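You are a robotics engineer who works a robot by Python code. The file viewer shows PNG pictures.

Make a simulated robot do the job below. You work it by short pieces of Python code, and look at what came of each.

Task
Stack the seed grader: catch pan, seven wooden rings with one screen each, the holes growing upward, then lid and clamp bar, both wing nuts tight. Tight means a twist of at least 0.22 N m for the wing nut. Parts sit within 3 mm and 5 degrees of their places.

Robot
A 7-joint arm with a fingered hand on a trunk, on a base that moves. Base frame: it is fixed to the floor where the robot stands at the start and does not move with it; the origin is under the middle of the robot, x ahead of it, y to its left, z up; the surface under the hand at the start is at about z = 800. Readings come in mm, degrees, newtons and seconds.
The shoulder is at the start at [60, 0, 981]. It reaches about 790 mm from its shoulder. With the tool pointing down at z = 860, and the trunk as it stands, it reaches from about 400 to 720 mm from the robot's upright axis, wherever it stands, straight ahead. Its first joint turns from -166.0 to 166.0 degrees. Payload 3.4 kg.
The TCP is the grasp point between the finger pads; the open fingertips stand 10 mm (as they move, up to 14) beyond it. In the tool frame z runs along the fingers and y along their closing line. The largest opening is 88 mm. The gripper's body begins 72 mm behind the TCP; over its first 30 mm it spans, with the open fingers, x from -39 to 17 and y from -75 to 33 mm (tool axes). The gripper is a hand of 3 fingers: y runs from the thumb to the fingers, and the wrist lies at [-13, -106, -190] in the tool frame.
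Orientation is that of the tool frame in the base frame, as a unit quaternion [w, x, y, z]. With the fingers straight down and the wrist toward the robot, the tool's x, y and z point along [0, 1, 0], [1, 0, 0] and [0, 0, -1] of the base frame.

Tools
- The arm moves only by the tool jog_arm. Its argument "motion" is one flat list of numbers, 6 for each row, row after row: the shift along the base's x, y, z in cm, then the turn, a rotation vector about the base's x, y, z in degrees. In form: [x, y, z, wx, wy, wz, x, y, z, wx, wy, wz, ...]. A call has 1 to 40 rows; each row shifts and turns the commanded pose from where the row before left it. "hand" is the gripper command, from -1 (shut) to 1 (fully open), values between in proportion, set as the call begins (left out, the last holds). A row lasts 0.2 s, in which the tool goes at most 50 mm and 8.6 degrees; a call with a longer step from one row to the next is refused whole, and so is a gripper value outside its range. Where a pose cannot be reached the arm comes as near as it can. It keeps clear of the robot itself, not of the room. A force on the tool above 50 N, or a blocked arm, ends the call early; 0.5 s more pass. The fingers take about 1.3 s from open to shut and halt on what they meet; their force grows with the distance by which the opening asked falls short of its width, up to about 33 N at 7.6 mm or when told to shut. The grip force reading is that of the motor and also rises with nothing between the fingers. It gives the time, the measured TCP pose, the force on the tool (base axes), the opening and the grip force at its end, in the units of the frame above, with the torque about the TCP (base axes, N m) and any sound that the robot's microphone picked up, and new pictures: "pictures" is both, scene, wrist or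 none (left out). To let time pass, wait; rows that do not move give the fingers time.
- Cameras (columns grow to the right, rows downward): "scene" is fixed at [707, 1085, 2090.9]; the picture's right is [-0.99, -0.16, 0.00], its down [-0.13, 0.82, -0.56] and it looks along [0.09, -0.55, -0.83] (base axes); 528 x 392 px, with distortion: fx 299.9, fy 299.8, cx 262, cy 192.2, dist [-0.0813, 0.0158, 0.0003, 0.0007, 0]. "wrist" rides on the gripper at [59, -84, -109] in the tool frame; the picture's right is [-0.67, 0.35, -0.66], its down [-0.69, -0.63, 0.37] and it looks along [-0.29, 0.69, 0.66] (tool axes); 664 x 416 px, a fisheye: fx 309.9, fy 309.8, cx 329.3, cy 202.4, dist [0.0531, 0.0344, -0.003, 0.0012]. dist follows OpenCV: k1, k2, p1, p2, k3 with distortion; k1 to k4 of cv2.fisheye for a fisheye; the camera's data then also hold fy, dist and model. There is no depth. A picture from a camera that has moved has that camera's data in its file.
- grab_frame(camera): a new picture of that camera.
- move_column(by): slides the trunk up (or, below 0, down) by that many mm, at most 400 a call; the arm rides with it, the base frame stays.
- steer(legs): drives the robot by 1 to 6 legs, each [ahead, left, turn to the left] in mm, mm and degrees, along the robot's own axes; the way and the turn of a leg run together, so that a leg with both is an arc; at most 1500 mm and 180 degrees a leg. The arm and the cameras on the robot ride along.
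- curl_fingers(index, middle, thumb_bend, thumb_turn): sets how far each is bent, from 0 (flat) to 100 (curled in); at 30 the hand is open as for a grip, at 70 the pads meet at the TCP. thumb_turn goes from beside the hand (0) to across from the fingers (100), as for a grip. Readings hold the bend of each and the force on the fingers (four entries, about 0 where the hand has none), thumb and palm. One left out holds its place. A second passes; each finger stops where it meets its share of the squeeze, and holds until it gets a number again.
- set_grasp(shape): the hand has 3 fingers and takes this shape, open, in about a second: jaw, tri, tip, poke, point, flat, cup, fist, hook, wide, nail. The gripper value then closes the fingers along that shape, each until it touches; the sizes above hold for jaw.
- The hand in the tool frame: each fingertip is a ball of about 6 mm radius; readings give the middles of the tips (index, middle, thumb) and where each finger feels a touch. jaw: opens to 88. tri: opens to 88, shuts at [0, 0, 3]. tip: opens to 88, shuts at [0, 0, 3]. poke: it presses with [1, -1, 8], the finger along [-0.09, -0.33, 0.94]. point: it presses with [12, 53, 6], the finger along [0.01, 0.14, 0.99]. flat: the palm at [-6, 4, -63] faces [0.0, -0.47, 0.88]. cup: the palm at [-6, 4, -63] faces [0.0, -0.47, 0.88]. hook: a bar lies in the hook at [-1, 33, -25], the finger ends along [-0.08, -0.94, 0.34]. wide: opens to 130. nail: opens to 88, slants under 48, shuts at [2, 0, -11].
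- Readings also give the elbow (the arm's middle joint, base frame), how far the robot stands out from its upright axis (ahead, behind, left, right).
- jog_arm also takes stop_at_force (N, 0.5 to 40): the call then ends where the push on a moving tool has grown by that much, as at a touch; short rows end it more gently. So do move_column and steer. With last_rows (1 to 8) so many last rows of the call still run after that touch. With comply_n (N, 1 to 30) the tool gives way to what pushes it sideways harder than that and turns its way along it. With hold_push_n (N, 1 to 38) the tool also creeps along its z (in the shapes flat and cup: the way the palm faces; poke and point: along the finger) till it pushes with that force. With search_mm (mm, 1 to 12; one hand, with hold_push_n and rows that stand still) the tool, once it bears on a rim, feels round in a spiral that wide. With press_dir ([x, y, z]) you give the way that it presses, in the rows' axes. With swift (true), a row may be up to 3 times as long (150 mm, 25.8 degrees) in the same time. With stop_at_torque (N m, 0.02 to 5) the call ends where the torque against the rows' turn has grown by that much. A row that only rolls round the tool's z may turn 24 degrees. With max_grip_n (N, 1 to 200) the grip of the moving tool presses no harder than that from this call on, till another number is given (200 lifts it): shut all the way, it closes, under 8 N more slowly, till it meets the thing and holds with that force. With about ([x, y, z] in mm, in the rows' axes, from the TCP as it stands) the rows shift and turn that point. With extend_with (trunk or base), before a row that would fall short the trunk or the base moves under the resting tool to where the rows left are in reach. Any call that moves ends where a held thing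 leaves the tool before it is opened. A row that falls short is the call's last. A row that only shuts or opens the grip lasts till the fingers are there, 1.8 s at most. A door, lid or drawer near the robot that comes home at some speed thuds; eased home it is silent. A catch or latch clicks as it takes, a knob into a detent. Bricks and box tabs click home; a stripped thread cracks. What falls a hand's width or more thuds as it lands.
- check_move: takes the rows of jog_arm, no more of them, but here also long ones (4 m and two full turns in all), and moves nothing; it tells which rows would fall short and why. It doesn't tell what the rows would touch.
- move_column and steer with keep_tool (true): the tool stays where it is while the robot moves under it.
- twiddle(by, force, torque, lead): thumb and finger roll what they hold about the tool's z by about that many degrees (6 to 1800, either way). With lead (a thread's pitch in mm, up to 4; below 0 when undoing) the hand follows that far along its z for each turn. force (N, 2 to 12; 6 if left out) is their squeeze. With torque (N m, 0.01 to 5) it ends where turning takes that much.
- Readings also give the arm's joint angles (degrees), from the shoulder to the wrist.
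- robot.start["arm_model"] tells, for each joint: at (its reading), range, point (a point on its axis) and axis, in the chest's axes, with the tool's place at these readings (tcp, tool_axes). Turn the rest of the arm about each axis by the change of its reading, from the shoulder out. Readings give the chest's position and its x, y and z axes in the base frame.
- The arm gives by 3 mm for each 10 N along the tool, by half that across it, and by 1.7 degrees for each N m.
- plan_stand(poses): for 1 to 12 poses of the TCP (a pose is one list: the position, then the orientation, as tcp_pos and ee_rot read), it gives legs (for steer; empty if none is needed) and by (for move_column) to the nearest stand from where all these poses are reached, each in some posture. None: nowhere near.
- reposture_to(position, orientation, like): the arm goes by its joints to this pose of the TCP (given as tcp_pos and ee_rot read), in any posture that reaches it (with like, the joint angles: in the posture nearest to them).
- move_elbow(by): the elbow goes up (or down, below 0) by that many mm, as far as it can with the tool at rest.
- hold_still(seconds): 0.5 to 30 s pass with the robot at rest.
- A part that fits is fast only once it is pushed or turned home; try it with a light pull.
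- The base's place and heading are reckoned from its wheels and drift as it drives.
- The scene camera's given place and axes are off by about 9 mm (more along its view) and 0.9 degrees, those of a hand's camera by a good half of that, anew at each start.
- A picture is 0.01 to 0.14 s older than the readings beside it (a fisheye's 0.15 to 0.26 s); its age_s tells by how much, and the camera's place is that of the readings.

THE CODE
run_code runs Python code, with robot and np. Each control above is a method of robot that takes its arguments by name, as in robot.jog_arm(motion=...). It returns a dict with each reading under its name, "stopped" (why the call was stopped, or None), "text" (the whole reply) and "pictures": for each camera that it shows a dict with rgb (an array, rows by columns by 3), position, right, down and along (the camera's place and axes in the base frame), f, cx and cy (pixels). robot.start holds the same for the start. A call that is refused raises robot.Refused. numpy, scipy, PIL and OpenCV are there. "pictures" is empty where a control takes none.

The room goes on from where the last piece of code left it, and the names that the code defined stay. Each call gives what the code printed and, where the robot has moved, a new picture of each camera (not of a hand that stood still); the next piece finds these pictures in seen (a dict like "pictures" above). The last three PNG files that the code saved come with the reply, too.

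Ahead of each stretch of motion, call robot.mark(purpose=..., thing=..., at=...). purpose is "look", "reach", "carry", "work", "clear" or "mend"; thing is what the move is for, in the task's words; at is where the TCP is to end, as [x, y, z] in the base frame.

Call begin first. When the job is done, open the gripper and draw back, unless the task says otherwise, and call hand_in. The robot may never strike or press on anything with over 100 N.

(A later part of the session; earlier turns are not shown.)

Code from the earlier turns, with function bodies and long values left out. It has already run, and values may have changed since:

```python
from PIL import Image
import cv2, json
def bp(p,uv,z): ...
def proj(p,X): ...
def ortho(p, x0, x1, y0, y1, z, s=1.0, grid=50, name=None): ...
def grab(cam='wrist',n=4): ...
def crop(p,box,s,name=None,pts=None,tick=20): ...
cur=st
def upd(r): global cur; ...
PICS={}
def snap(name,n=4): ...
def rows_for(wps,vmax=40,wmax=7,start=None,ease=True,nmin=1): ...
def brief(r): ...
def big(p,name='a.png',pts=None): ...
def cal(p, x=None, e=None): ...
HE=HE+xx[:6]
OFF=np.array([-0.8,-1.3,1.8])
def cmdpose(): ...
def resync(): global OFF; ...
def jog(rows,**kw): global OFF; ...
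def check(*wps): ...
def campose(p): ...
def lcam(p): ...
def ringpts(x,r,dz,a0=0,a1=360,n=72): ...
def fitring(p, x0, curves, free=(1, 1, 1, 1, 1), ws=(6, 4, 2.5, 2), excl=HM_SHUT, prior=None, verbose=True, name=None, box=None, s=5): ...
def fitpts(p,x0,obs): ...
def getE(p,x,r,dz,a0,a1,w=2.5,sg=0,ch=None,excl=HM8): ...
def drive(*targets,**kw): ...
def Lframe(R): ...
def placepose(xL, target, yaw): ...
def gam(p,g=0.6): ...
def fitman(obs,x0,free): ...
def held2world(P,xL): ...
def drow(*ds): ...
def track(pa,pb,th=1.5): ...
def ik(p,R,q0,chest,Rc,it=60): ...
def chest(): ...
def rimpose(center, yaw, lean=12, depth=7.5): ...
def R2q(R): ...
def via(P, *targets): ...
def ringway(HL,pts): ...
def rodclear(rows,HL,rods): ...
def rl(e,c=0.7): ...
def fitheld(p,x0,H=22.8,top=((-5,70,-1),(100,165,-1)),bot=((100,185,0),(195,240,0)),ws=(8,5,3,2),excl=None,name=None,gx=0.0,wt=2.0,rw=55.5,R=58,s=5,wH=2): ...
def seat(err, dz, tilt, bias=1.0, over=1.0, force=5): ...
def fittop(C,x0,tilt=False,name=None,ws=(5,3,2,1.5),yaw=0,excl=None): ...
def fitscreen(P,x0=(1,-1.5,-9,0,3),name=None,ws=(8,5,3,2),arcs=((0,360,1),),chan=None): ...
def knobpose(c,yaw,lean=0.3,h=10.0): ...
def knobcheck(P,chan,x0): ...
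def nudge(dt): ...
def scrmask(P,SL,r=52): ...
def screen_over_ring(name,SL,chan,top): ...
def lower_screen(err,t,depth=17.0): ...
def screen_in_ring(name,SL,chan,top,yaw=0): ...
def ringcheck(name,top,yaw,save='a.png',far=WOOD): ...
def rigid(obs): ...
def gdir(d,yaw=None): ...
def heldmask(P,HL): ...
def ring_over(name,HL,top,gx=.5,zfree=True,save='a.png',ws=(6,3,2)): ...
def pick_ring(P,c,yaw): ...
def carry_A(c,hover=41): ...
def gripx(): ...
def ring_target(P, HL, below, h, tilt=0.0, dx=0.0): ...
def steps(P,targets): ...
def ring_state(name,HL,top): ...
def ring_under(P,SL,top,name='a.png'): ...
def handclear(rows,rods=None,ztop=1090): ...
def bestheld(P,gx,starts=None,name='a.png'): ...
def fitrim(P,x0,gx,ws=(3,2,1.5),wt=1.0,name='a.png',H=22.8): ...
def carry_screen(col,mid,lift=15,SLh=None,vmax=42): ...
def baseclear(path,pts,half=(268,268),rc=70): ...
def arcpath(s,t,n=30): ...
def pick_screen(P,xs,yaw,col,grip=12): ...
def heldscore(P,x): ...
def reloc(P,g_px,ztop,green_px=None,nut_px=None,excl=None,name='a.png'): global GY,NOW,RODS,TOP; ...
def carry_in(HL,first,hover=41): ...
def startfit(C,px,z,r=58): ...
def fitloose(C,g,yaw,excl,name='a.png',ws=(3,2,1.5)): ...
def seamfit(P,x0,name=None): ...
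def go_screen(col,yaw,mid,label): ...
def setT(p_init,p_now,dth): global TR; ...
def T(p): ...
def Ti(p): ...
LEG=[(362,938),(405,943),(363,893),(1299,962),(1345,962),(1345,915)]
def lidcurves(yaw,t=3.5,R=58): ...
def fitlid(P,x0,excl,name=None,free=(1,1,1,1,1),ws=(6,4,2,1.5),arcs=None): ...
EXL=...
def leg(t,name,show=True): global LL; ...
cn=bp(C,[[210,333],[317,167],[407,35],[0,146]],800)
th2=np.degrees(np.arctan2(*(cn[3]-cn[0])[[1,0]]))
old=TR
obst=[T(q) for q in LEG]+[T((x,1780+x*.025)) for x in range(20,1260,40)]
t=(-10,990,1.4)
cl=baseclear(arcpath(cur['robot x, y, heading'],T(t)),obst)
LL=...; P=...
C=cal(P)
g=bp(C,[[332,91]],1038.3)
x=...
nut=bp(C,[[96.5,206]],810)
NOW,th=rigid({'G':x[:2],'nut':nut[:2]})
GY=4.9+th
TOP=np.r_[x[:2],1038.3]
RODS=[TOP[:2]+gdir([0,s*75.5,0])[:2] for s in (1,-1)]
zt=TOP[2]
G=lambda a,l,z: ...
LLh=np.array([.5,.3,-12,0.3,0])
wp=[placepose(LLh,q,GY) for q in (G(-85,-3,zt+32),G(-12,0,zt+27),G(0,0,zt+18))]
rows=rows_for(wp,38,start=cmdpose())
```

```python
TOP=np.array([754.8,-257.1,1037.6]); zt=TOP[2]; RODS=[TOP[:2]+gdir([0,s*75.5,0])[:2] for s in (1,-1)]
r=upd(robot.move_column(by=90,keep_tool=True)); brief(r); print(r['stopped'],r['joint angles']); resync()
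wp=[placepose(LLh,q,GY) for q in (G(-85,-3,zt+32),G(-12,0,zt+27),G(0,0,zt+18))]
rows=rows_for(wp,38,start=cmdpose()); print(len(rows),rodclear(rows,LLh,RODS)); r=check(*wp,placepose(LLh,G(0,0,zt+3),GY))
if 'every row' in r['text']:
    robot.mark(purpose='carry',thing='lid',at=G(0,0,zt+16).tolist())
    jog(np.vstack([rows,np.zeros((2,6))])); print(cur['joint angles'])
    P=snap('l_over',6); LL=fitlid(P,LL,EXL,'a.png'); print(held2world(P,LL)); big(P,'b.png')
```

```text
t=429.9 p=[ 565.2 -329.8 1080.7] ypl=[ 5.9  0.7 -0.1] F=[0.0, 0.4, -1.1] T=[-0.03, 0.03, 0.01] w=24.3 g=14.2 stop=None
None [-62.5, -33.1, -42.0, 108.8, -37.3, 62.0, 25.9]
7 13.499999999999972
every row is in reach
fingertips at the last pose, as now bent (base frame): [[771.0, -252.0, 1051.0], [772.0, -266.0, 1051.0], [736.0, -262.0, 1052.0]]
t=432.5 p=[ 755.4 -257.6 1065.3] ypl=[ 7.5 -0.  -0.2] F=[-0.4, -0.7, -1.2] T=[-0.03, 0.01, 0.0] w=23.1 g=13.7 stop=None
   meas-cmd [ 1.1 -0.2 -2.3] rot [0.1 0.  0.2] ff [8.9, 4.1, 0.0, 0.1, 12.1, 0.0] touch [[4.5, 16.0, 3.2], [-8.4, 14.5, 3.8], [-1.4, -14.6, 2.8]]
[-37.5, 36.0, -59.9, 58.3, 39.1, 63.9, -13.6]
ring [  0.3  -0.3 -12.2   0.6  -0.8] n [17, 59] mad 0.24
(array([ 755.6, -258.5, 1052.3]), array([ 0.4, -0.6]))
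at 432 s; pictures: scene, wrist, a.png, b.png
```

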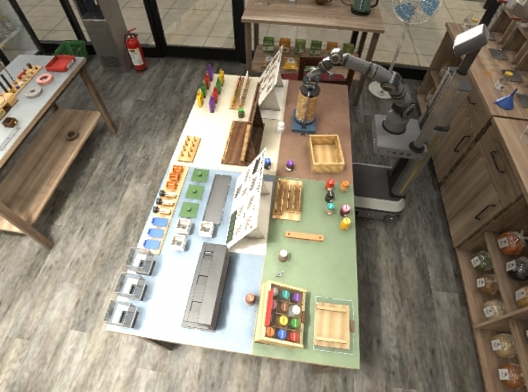

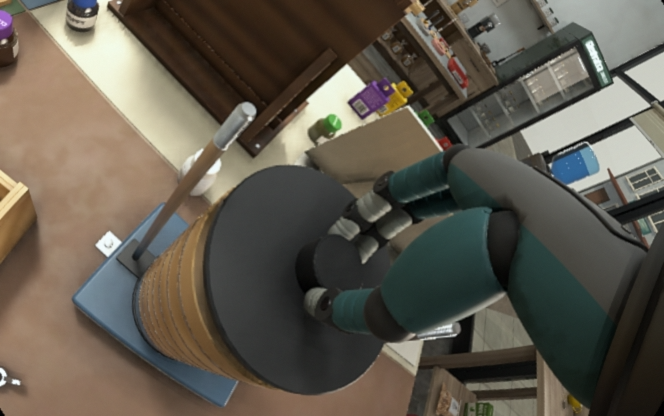

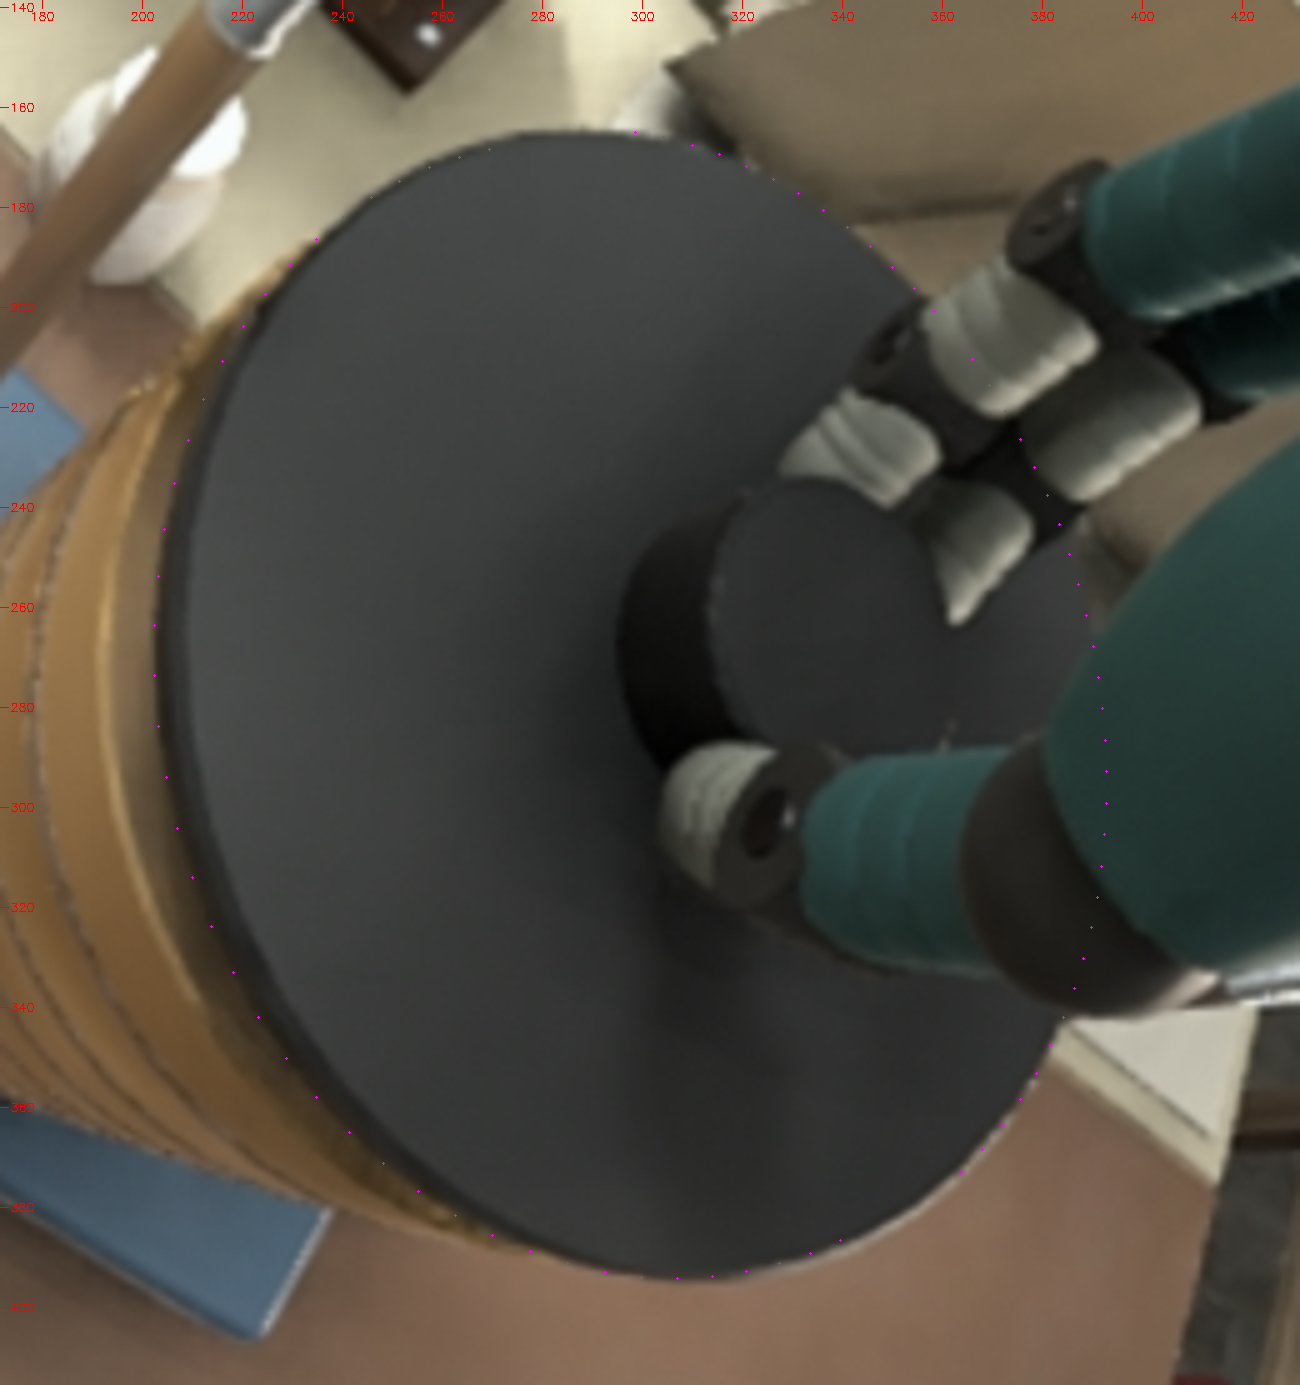

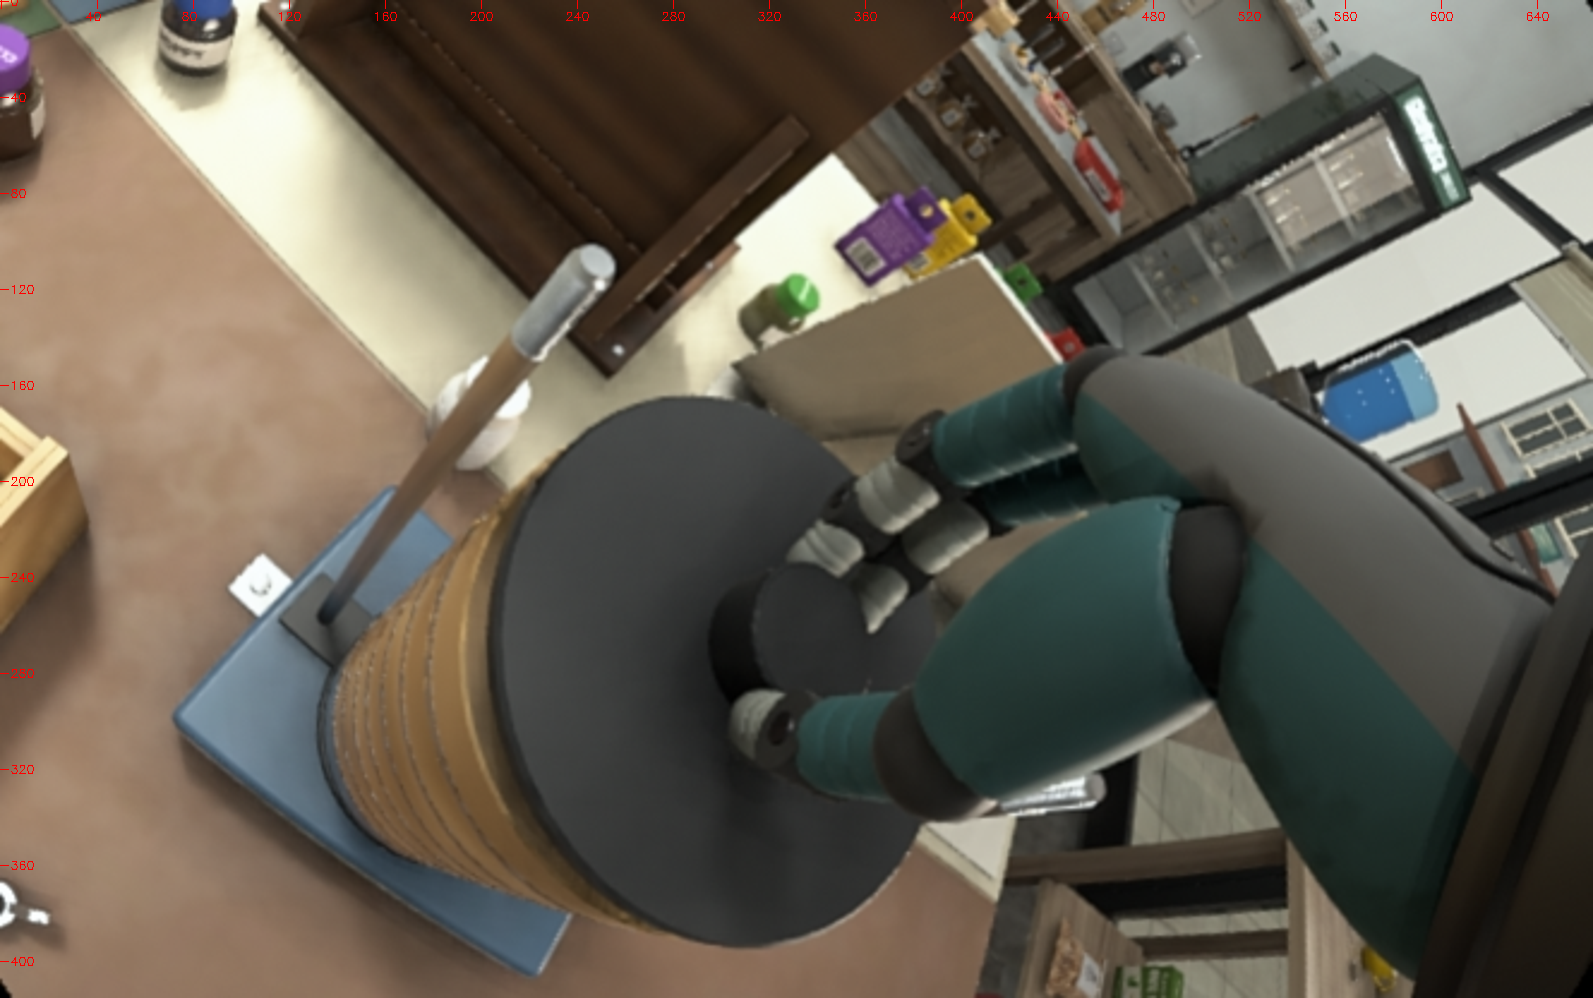

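```python
C=cal(P); ex=[proj(lcam(P),ringpts(LL,60,-3,0,360,40)).tolist()]+EXL
x=fitring(C,[*TOP,0,0],[(58,0,95+GY,190+GY,-1)],free=(1,1,0,0,0),excl=ex,ws=(4,3,2),name='a.png',box=(160,170,320,410),s=4)
xz=fitring(C,x,[(58,0,95+GY,190+GY,-1),(58,-24,100+GY,185+GY,1,(1,0,-1))],free=(1,1,1,0,0),excl=ex,ws=(2,))
ims=[]
for Q_,boxes in ((P,[(205,92,265,152),(405,300,465,360)]),(PICS['g_over'],[(220,92,280,152),(420,300,480,360)])):
    ims.append(np.hstack([crop(Q_,b,10,tick=10) for b in boxes]))
Image.fromarray(np.vstack(ims)).save('b.png')
```

```text
ring [ 755.1 -257.3 1037.6    0.     0. ] n [21] mad 0.08
ring [ 755.  -257.3 1037.9    0.     0. ] n [21, 30] mad 0.15
at 432 s; pictures: a.png, b.png
```

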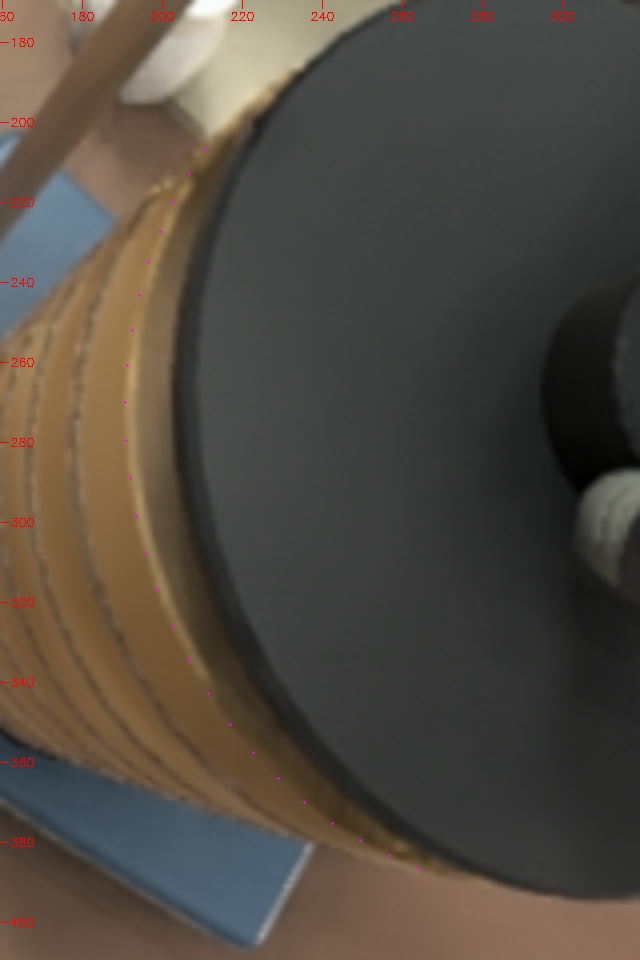

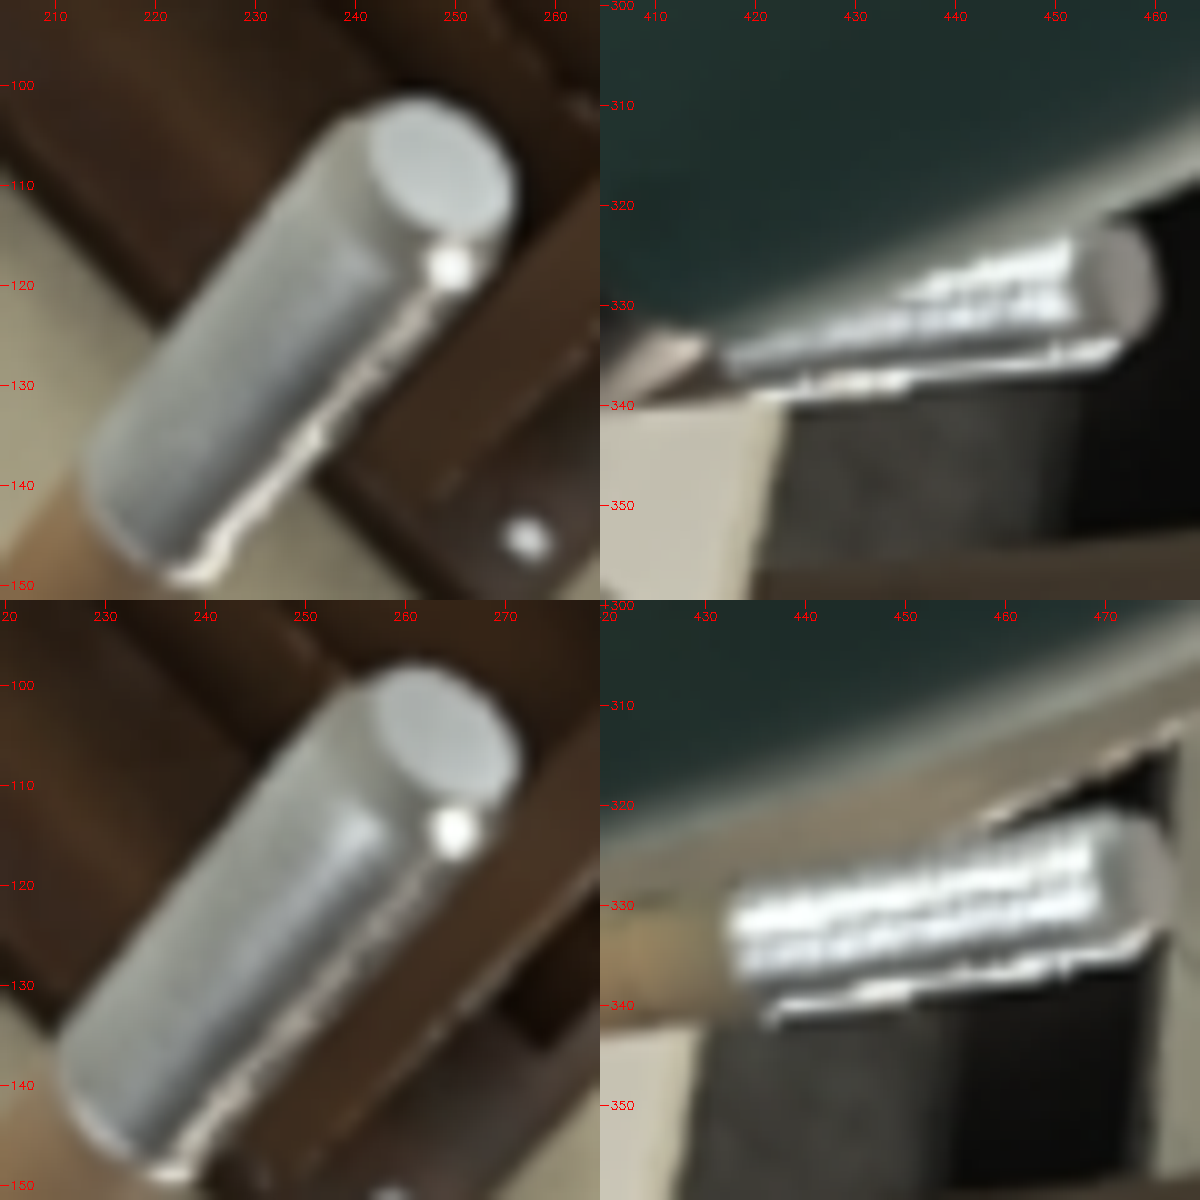

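```python
P=PICS['l_over']
crop(P,(0,0,664,416),2,'a.png',tick=40)
s=grab('scene',2)
crop(s,(0,0,528,392),2,'b.png',tick=40)
print({k:v for k,v in cur.items() if k not in('pictures','text')})
```

```text
{'stopped': None, 'time_s': 432.5, 'tcp_pos': [755.4, -257.6, 1065.3], 'ee_rot': [0.001, 0.66, 0.752, -0.001], 'contact_force': [-0.4, -0.7, -1.2], 'mean force': [0.31, 0.1, -0.96], 'torque': [-0.03, 0.01, 0.0], 'grip_width': 23.1, 'grasp_force': 13.7, 'shape': 'wide', 'bend': [59.0, 60.0, 60.0, 100.0], 'finger forces': [8.9, 4.1, 0.0, 0.1, 12.1, 0.0], 'fingertips': [[4.7, 17.5, 2.6], [-9.0, 16.4, 3.1], [-0.5, -19.3, 3.0]], 'touch': [[4.5, 16.0, 3.2], [-8.4, 14.5, 3.8], [-1.4, -14.6, 2.8]], 'joint angles': [-37.5, 36.0, -59.9, 58.3, 39.1, 63.9, -13.6], 'elbow': [351.8, -274.6, 1171.8], "joints allow a turn about the tool's z of": [50.0, -50.0], 'trunk travel left (down, up)': [-446.0, 144.0], 'robot x, y, heading': [151.1, -373.3, 6.0], 'stands out': [664.0, 274.0, 268.0, 268.0], 'chest position': [149.4, -374.5, 972.3], 'chest axes': [[0.9947, 0.103, 0.0], [-0.103, 0.9947, -0.0007], [-0.0001, 0.0007, 1.0]]}
at 432 s; pictures: a.png, b.png
```

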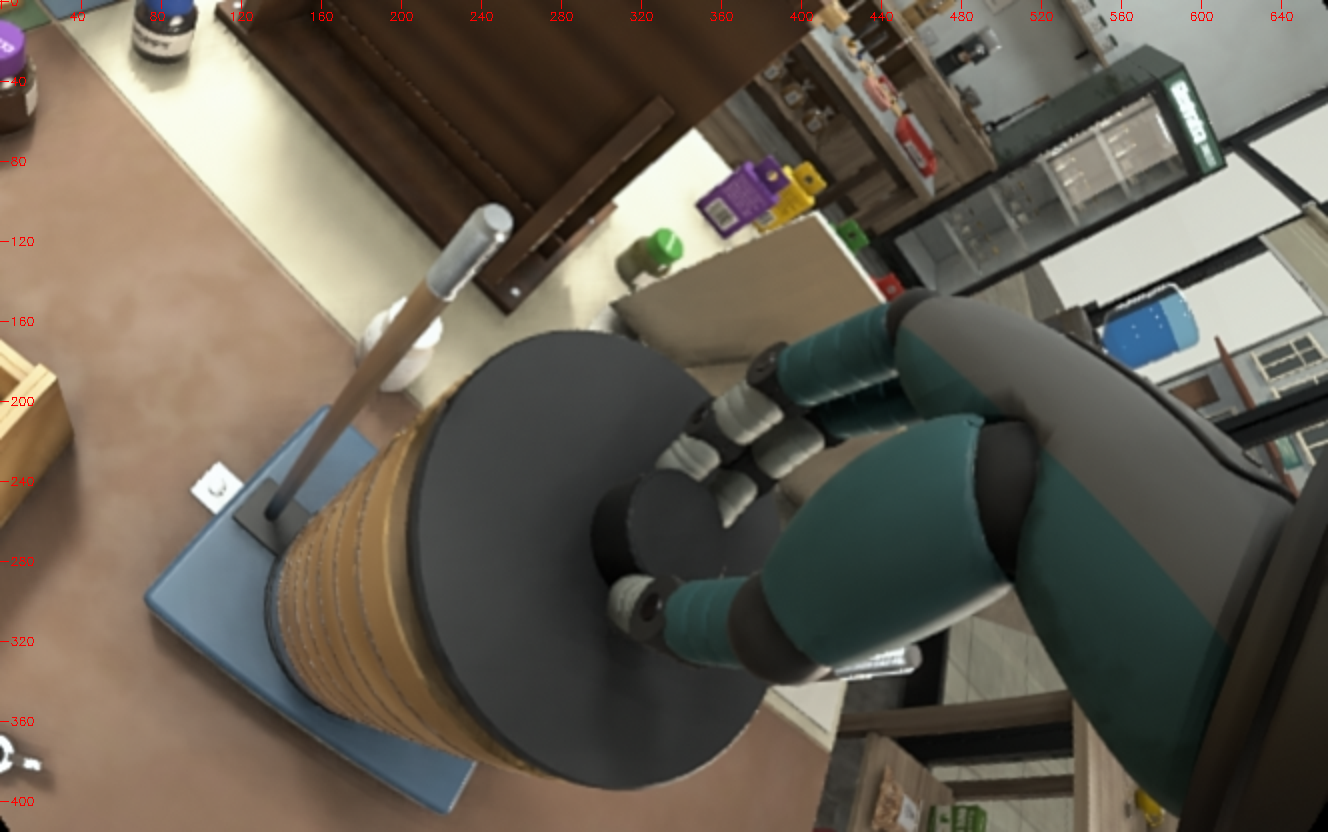

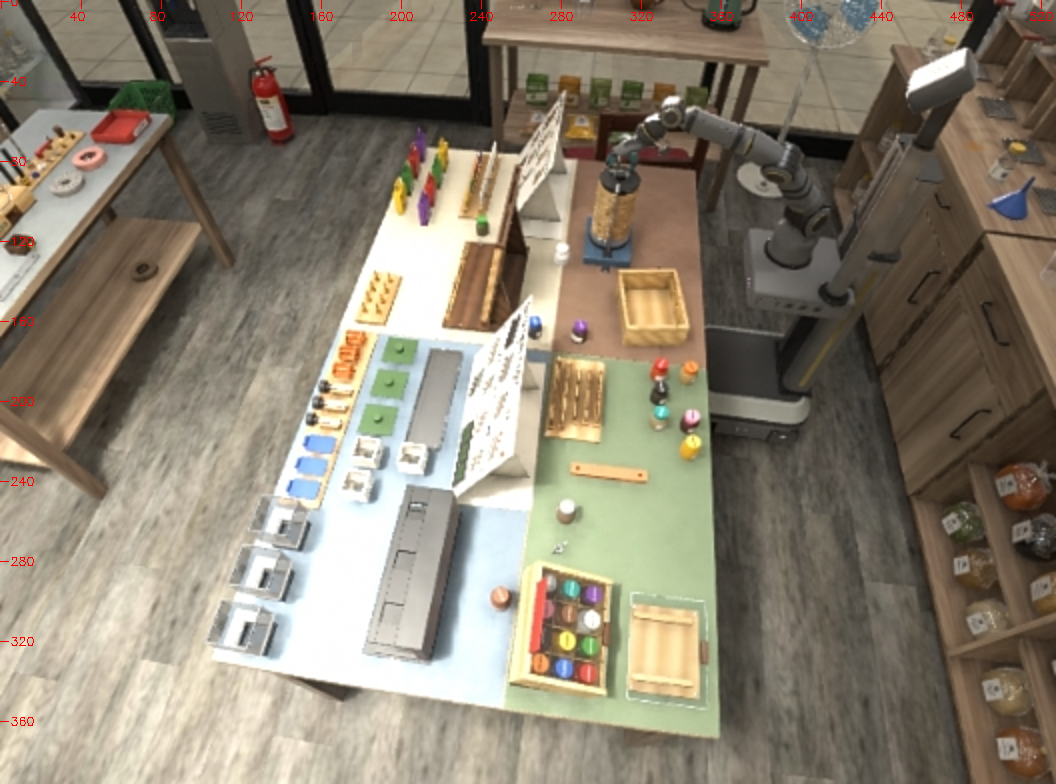

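```python
Pg=PICS['g_over']
for nm,Q,px in [('l',P,[(248.7,108.3),(457.5,328)]),('g',Pg,[(264.3,104.7),(474.5,327.5)])]:
    C=cal(Q)
    for z in (1083,1085,1087):
        a=bp(C,px,z); print(nm,z,a.round(1).tolist(),'mid',a.mean(0).round(1),'span',np.linalg.norm(a[0]-a[1]).round(1))
print(campose(P)[0],cmdpose()[0],OFF)
```

```text
l 1083 [[756.7, -180.9, 1083.0], [777.9, -337.9, 1083.0]] mid [ 767.3 -259.4 1083. ] span 158.5
l 1085 [[754.6, -181.4, 1085.0], [775.3, -334.7, 1085.0]] mid [ 765.  -258.1 1085. ] span 154.7
l 1087 [[752.5, -182.0, 1087.0], [772.7, -331.6, 1087.0]] mid [ 762.6 -256.8 1087. ] span 150.9
g 1083 [[699.3, -207.0, 1083.0], [714.1, -367.9, 1083.0]] mid [ 706.7 -287.5 1083. ] span 161.5
g 1085 [[696.8, -207.5, 1085.0], [711.2, -364.2, 1085.0]] mid [ 704.  -285.9 1085. ] span 157.3
g 1087 [[694.3, -208.0, 1087.0], [708.3, -360.5, 1087.0]] mid [ 701.3 -284.2 1087. ] span 153.1
[ 755.3 -258.2 1064.5] [ 754.8 -257.5 1066.7] [ 0.4 -0.1 -0.9]
at 432 s; pictures: none, as the robot has not moved
```

```python
C=cal(P)
print(C['position'],HE)
for z in (805,815,825): print(z,bp(C,[(137,257)],z))
def vline(xy,z0,z1,n=30): return np.c_[np.full(n,xy[0]),np.full(n,xy[1]),np.linspace(z0,z1,n)]
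pts=np.vstack([proj(C,vline(r,815,1087)) for r in [(745.2,-182.2),(764.4,-332.0),(752.5,-182)]]+[proj(C,ringpts(np.array([755,-257.3,z,0,0]),58,0,60,240,40)) for z in (820,900,980,1037.8)])
crop(P,(60,60,500,416),3.2,'a.png',pts)
crop(P,(200,85,280,165),10,'b.png',tick=10)
crop(P,(400,300,480,360),10,'c.png',tick=10)
```

```text
[ 668.  -204.5 1167.2] [ 0.5 -0.5 -0.1  4.7  4.   6.2]
805 [ 760.9 -183.   805. ]
815 [ 758.4 -183.6  815. ]
825 [ 755.8 -184.2  825. ]
at 432 s; pictures: a.png, b.png, c.png
```

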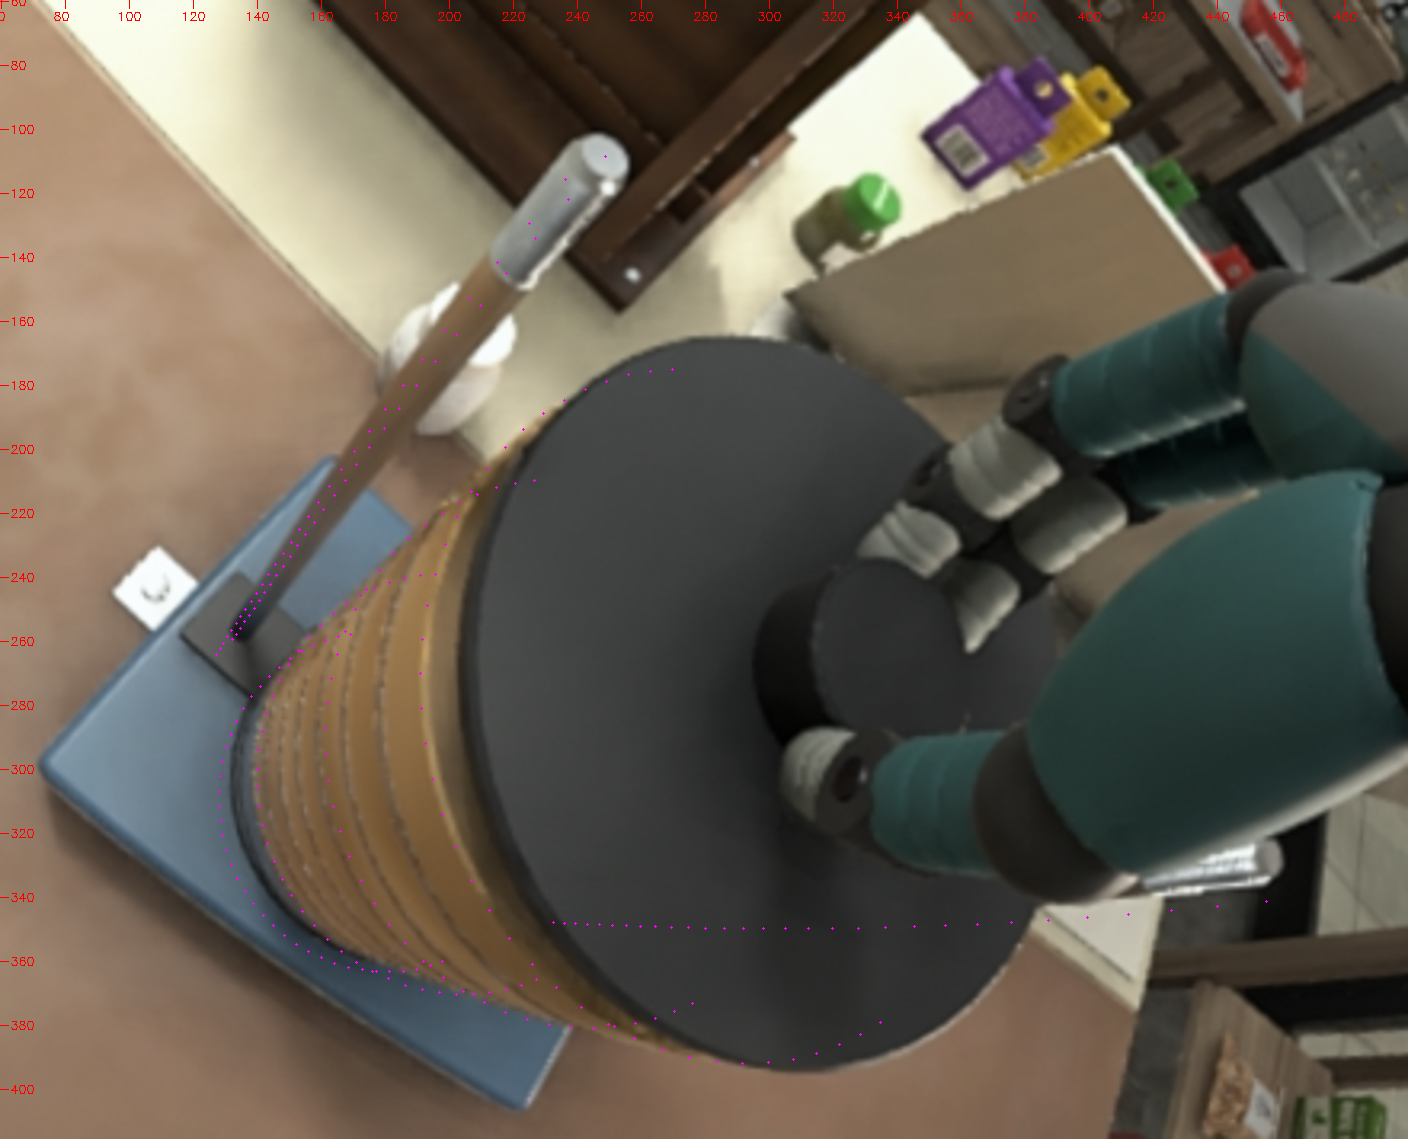

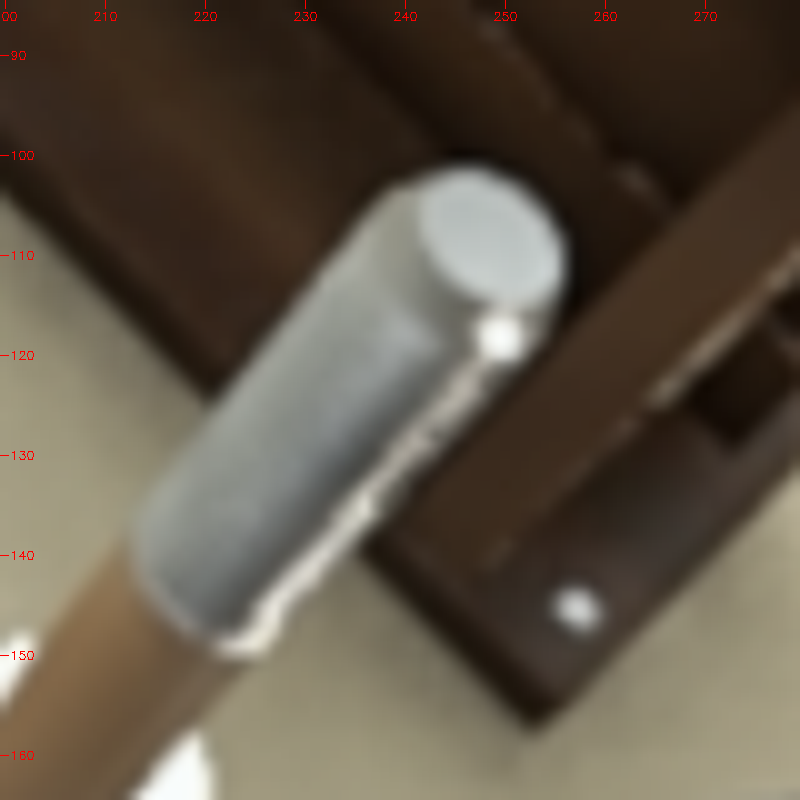

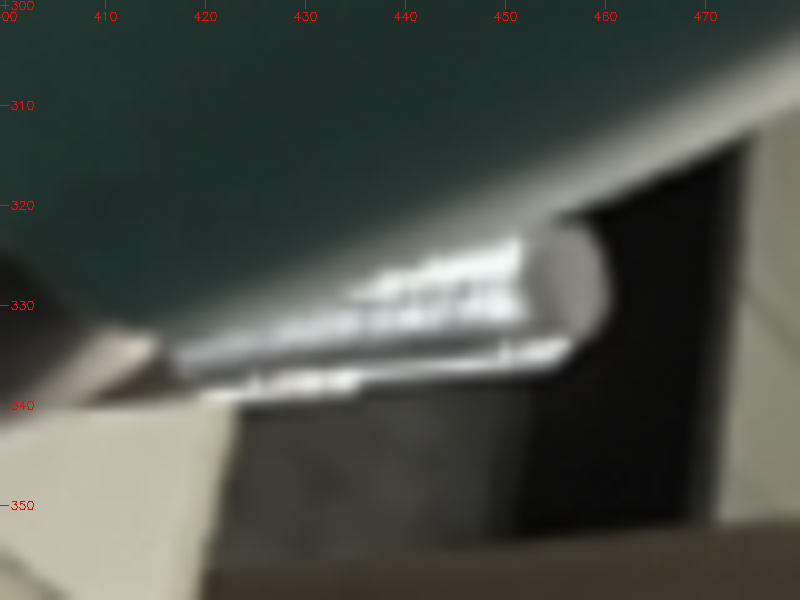

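```python
ks=['p6','p7','p8','p9','p10','p11','p12','p13','p14','p15','p16','p17']
ims=[]
for k in ks:
    im=PICS[k]['rgb'].copy(); cv2.putText(im,k,(5,25),0,0.9,(255,0,0),2); ims.append(im)
Image.fromarray(np.vstack([np.hstack(ims[i:i+3]) for i in range(0,12,3)])).save('a.png')
```

```text
at 432 s; pictures: a.png
```

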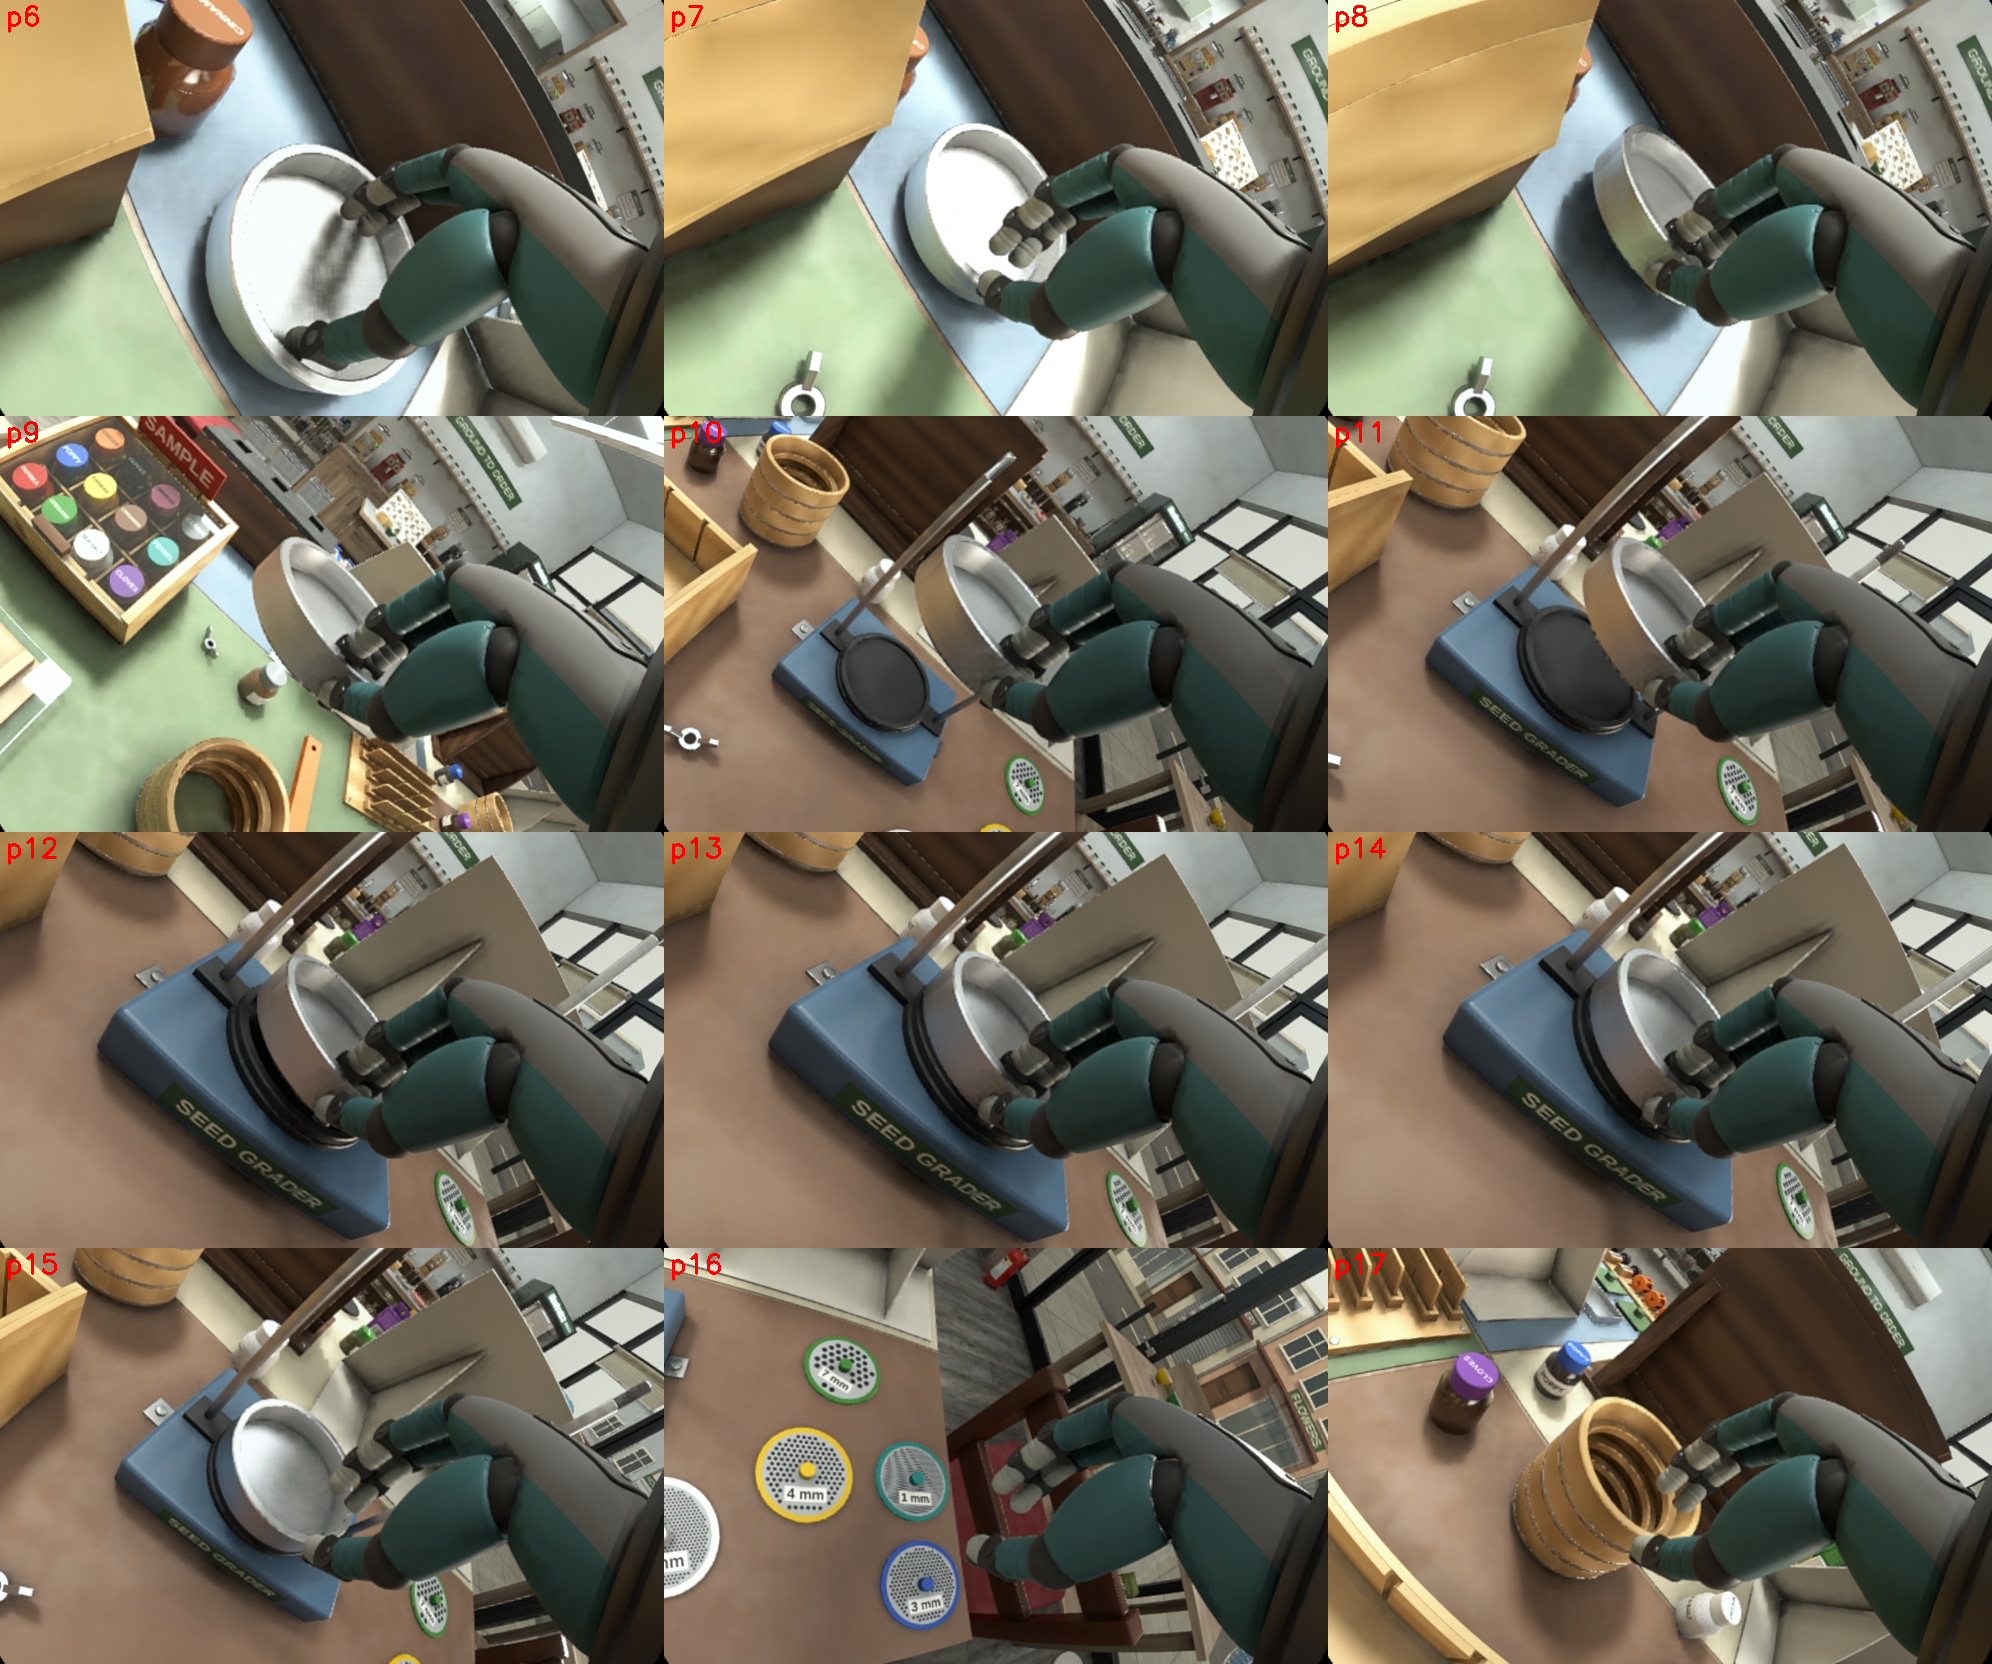

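```python
C10=cal(PICS['p10'])
c=bp(C10,[(218,265)],845); print(c,C10['position'])
ortho(C10,c[0]-110,c[0]+110,c[1]-130,c[1]+130,845,s=4.5,grid=20,name='a.png')
crop(PICS['p10'],(90,20,380,380),4,'b.png')
```

```text
[ 648.4 -345.8  845. ] [ 426.7 -299.7 1104.5]
at 432 s; pictures: a.png, b.png
```

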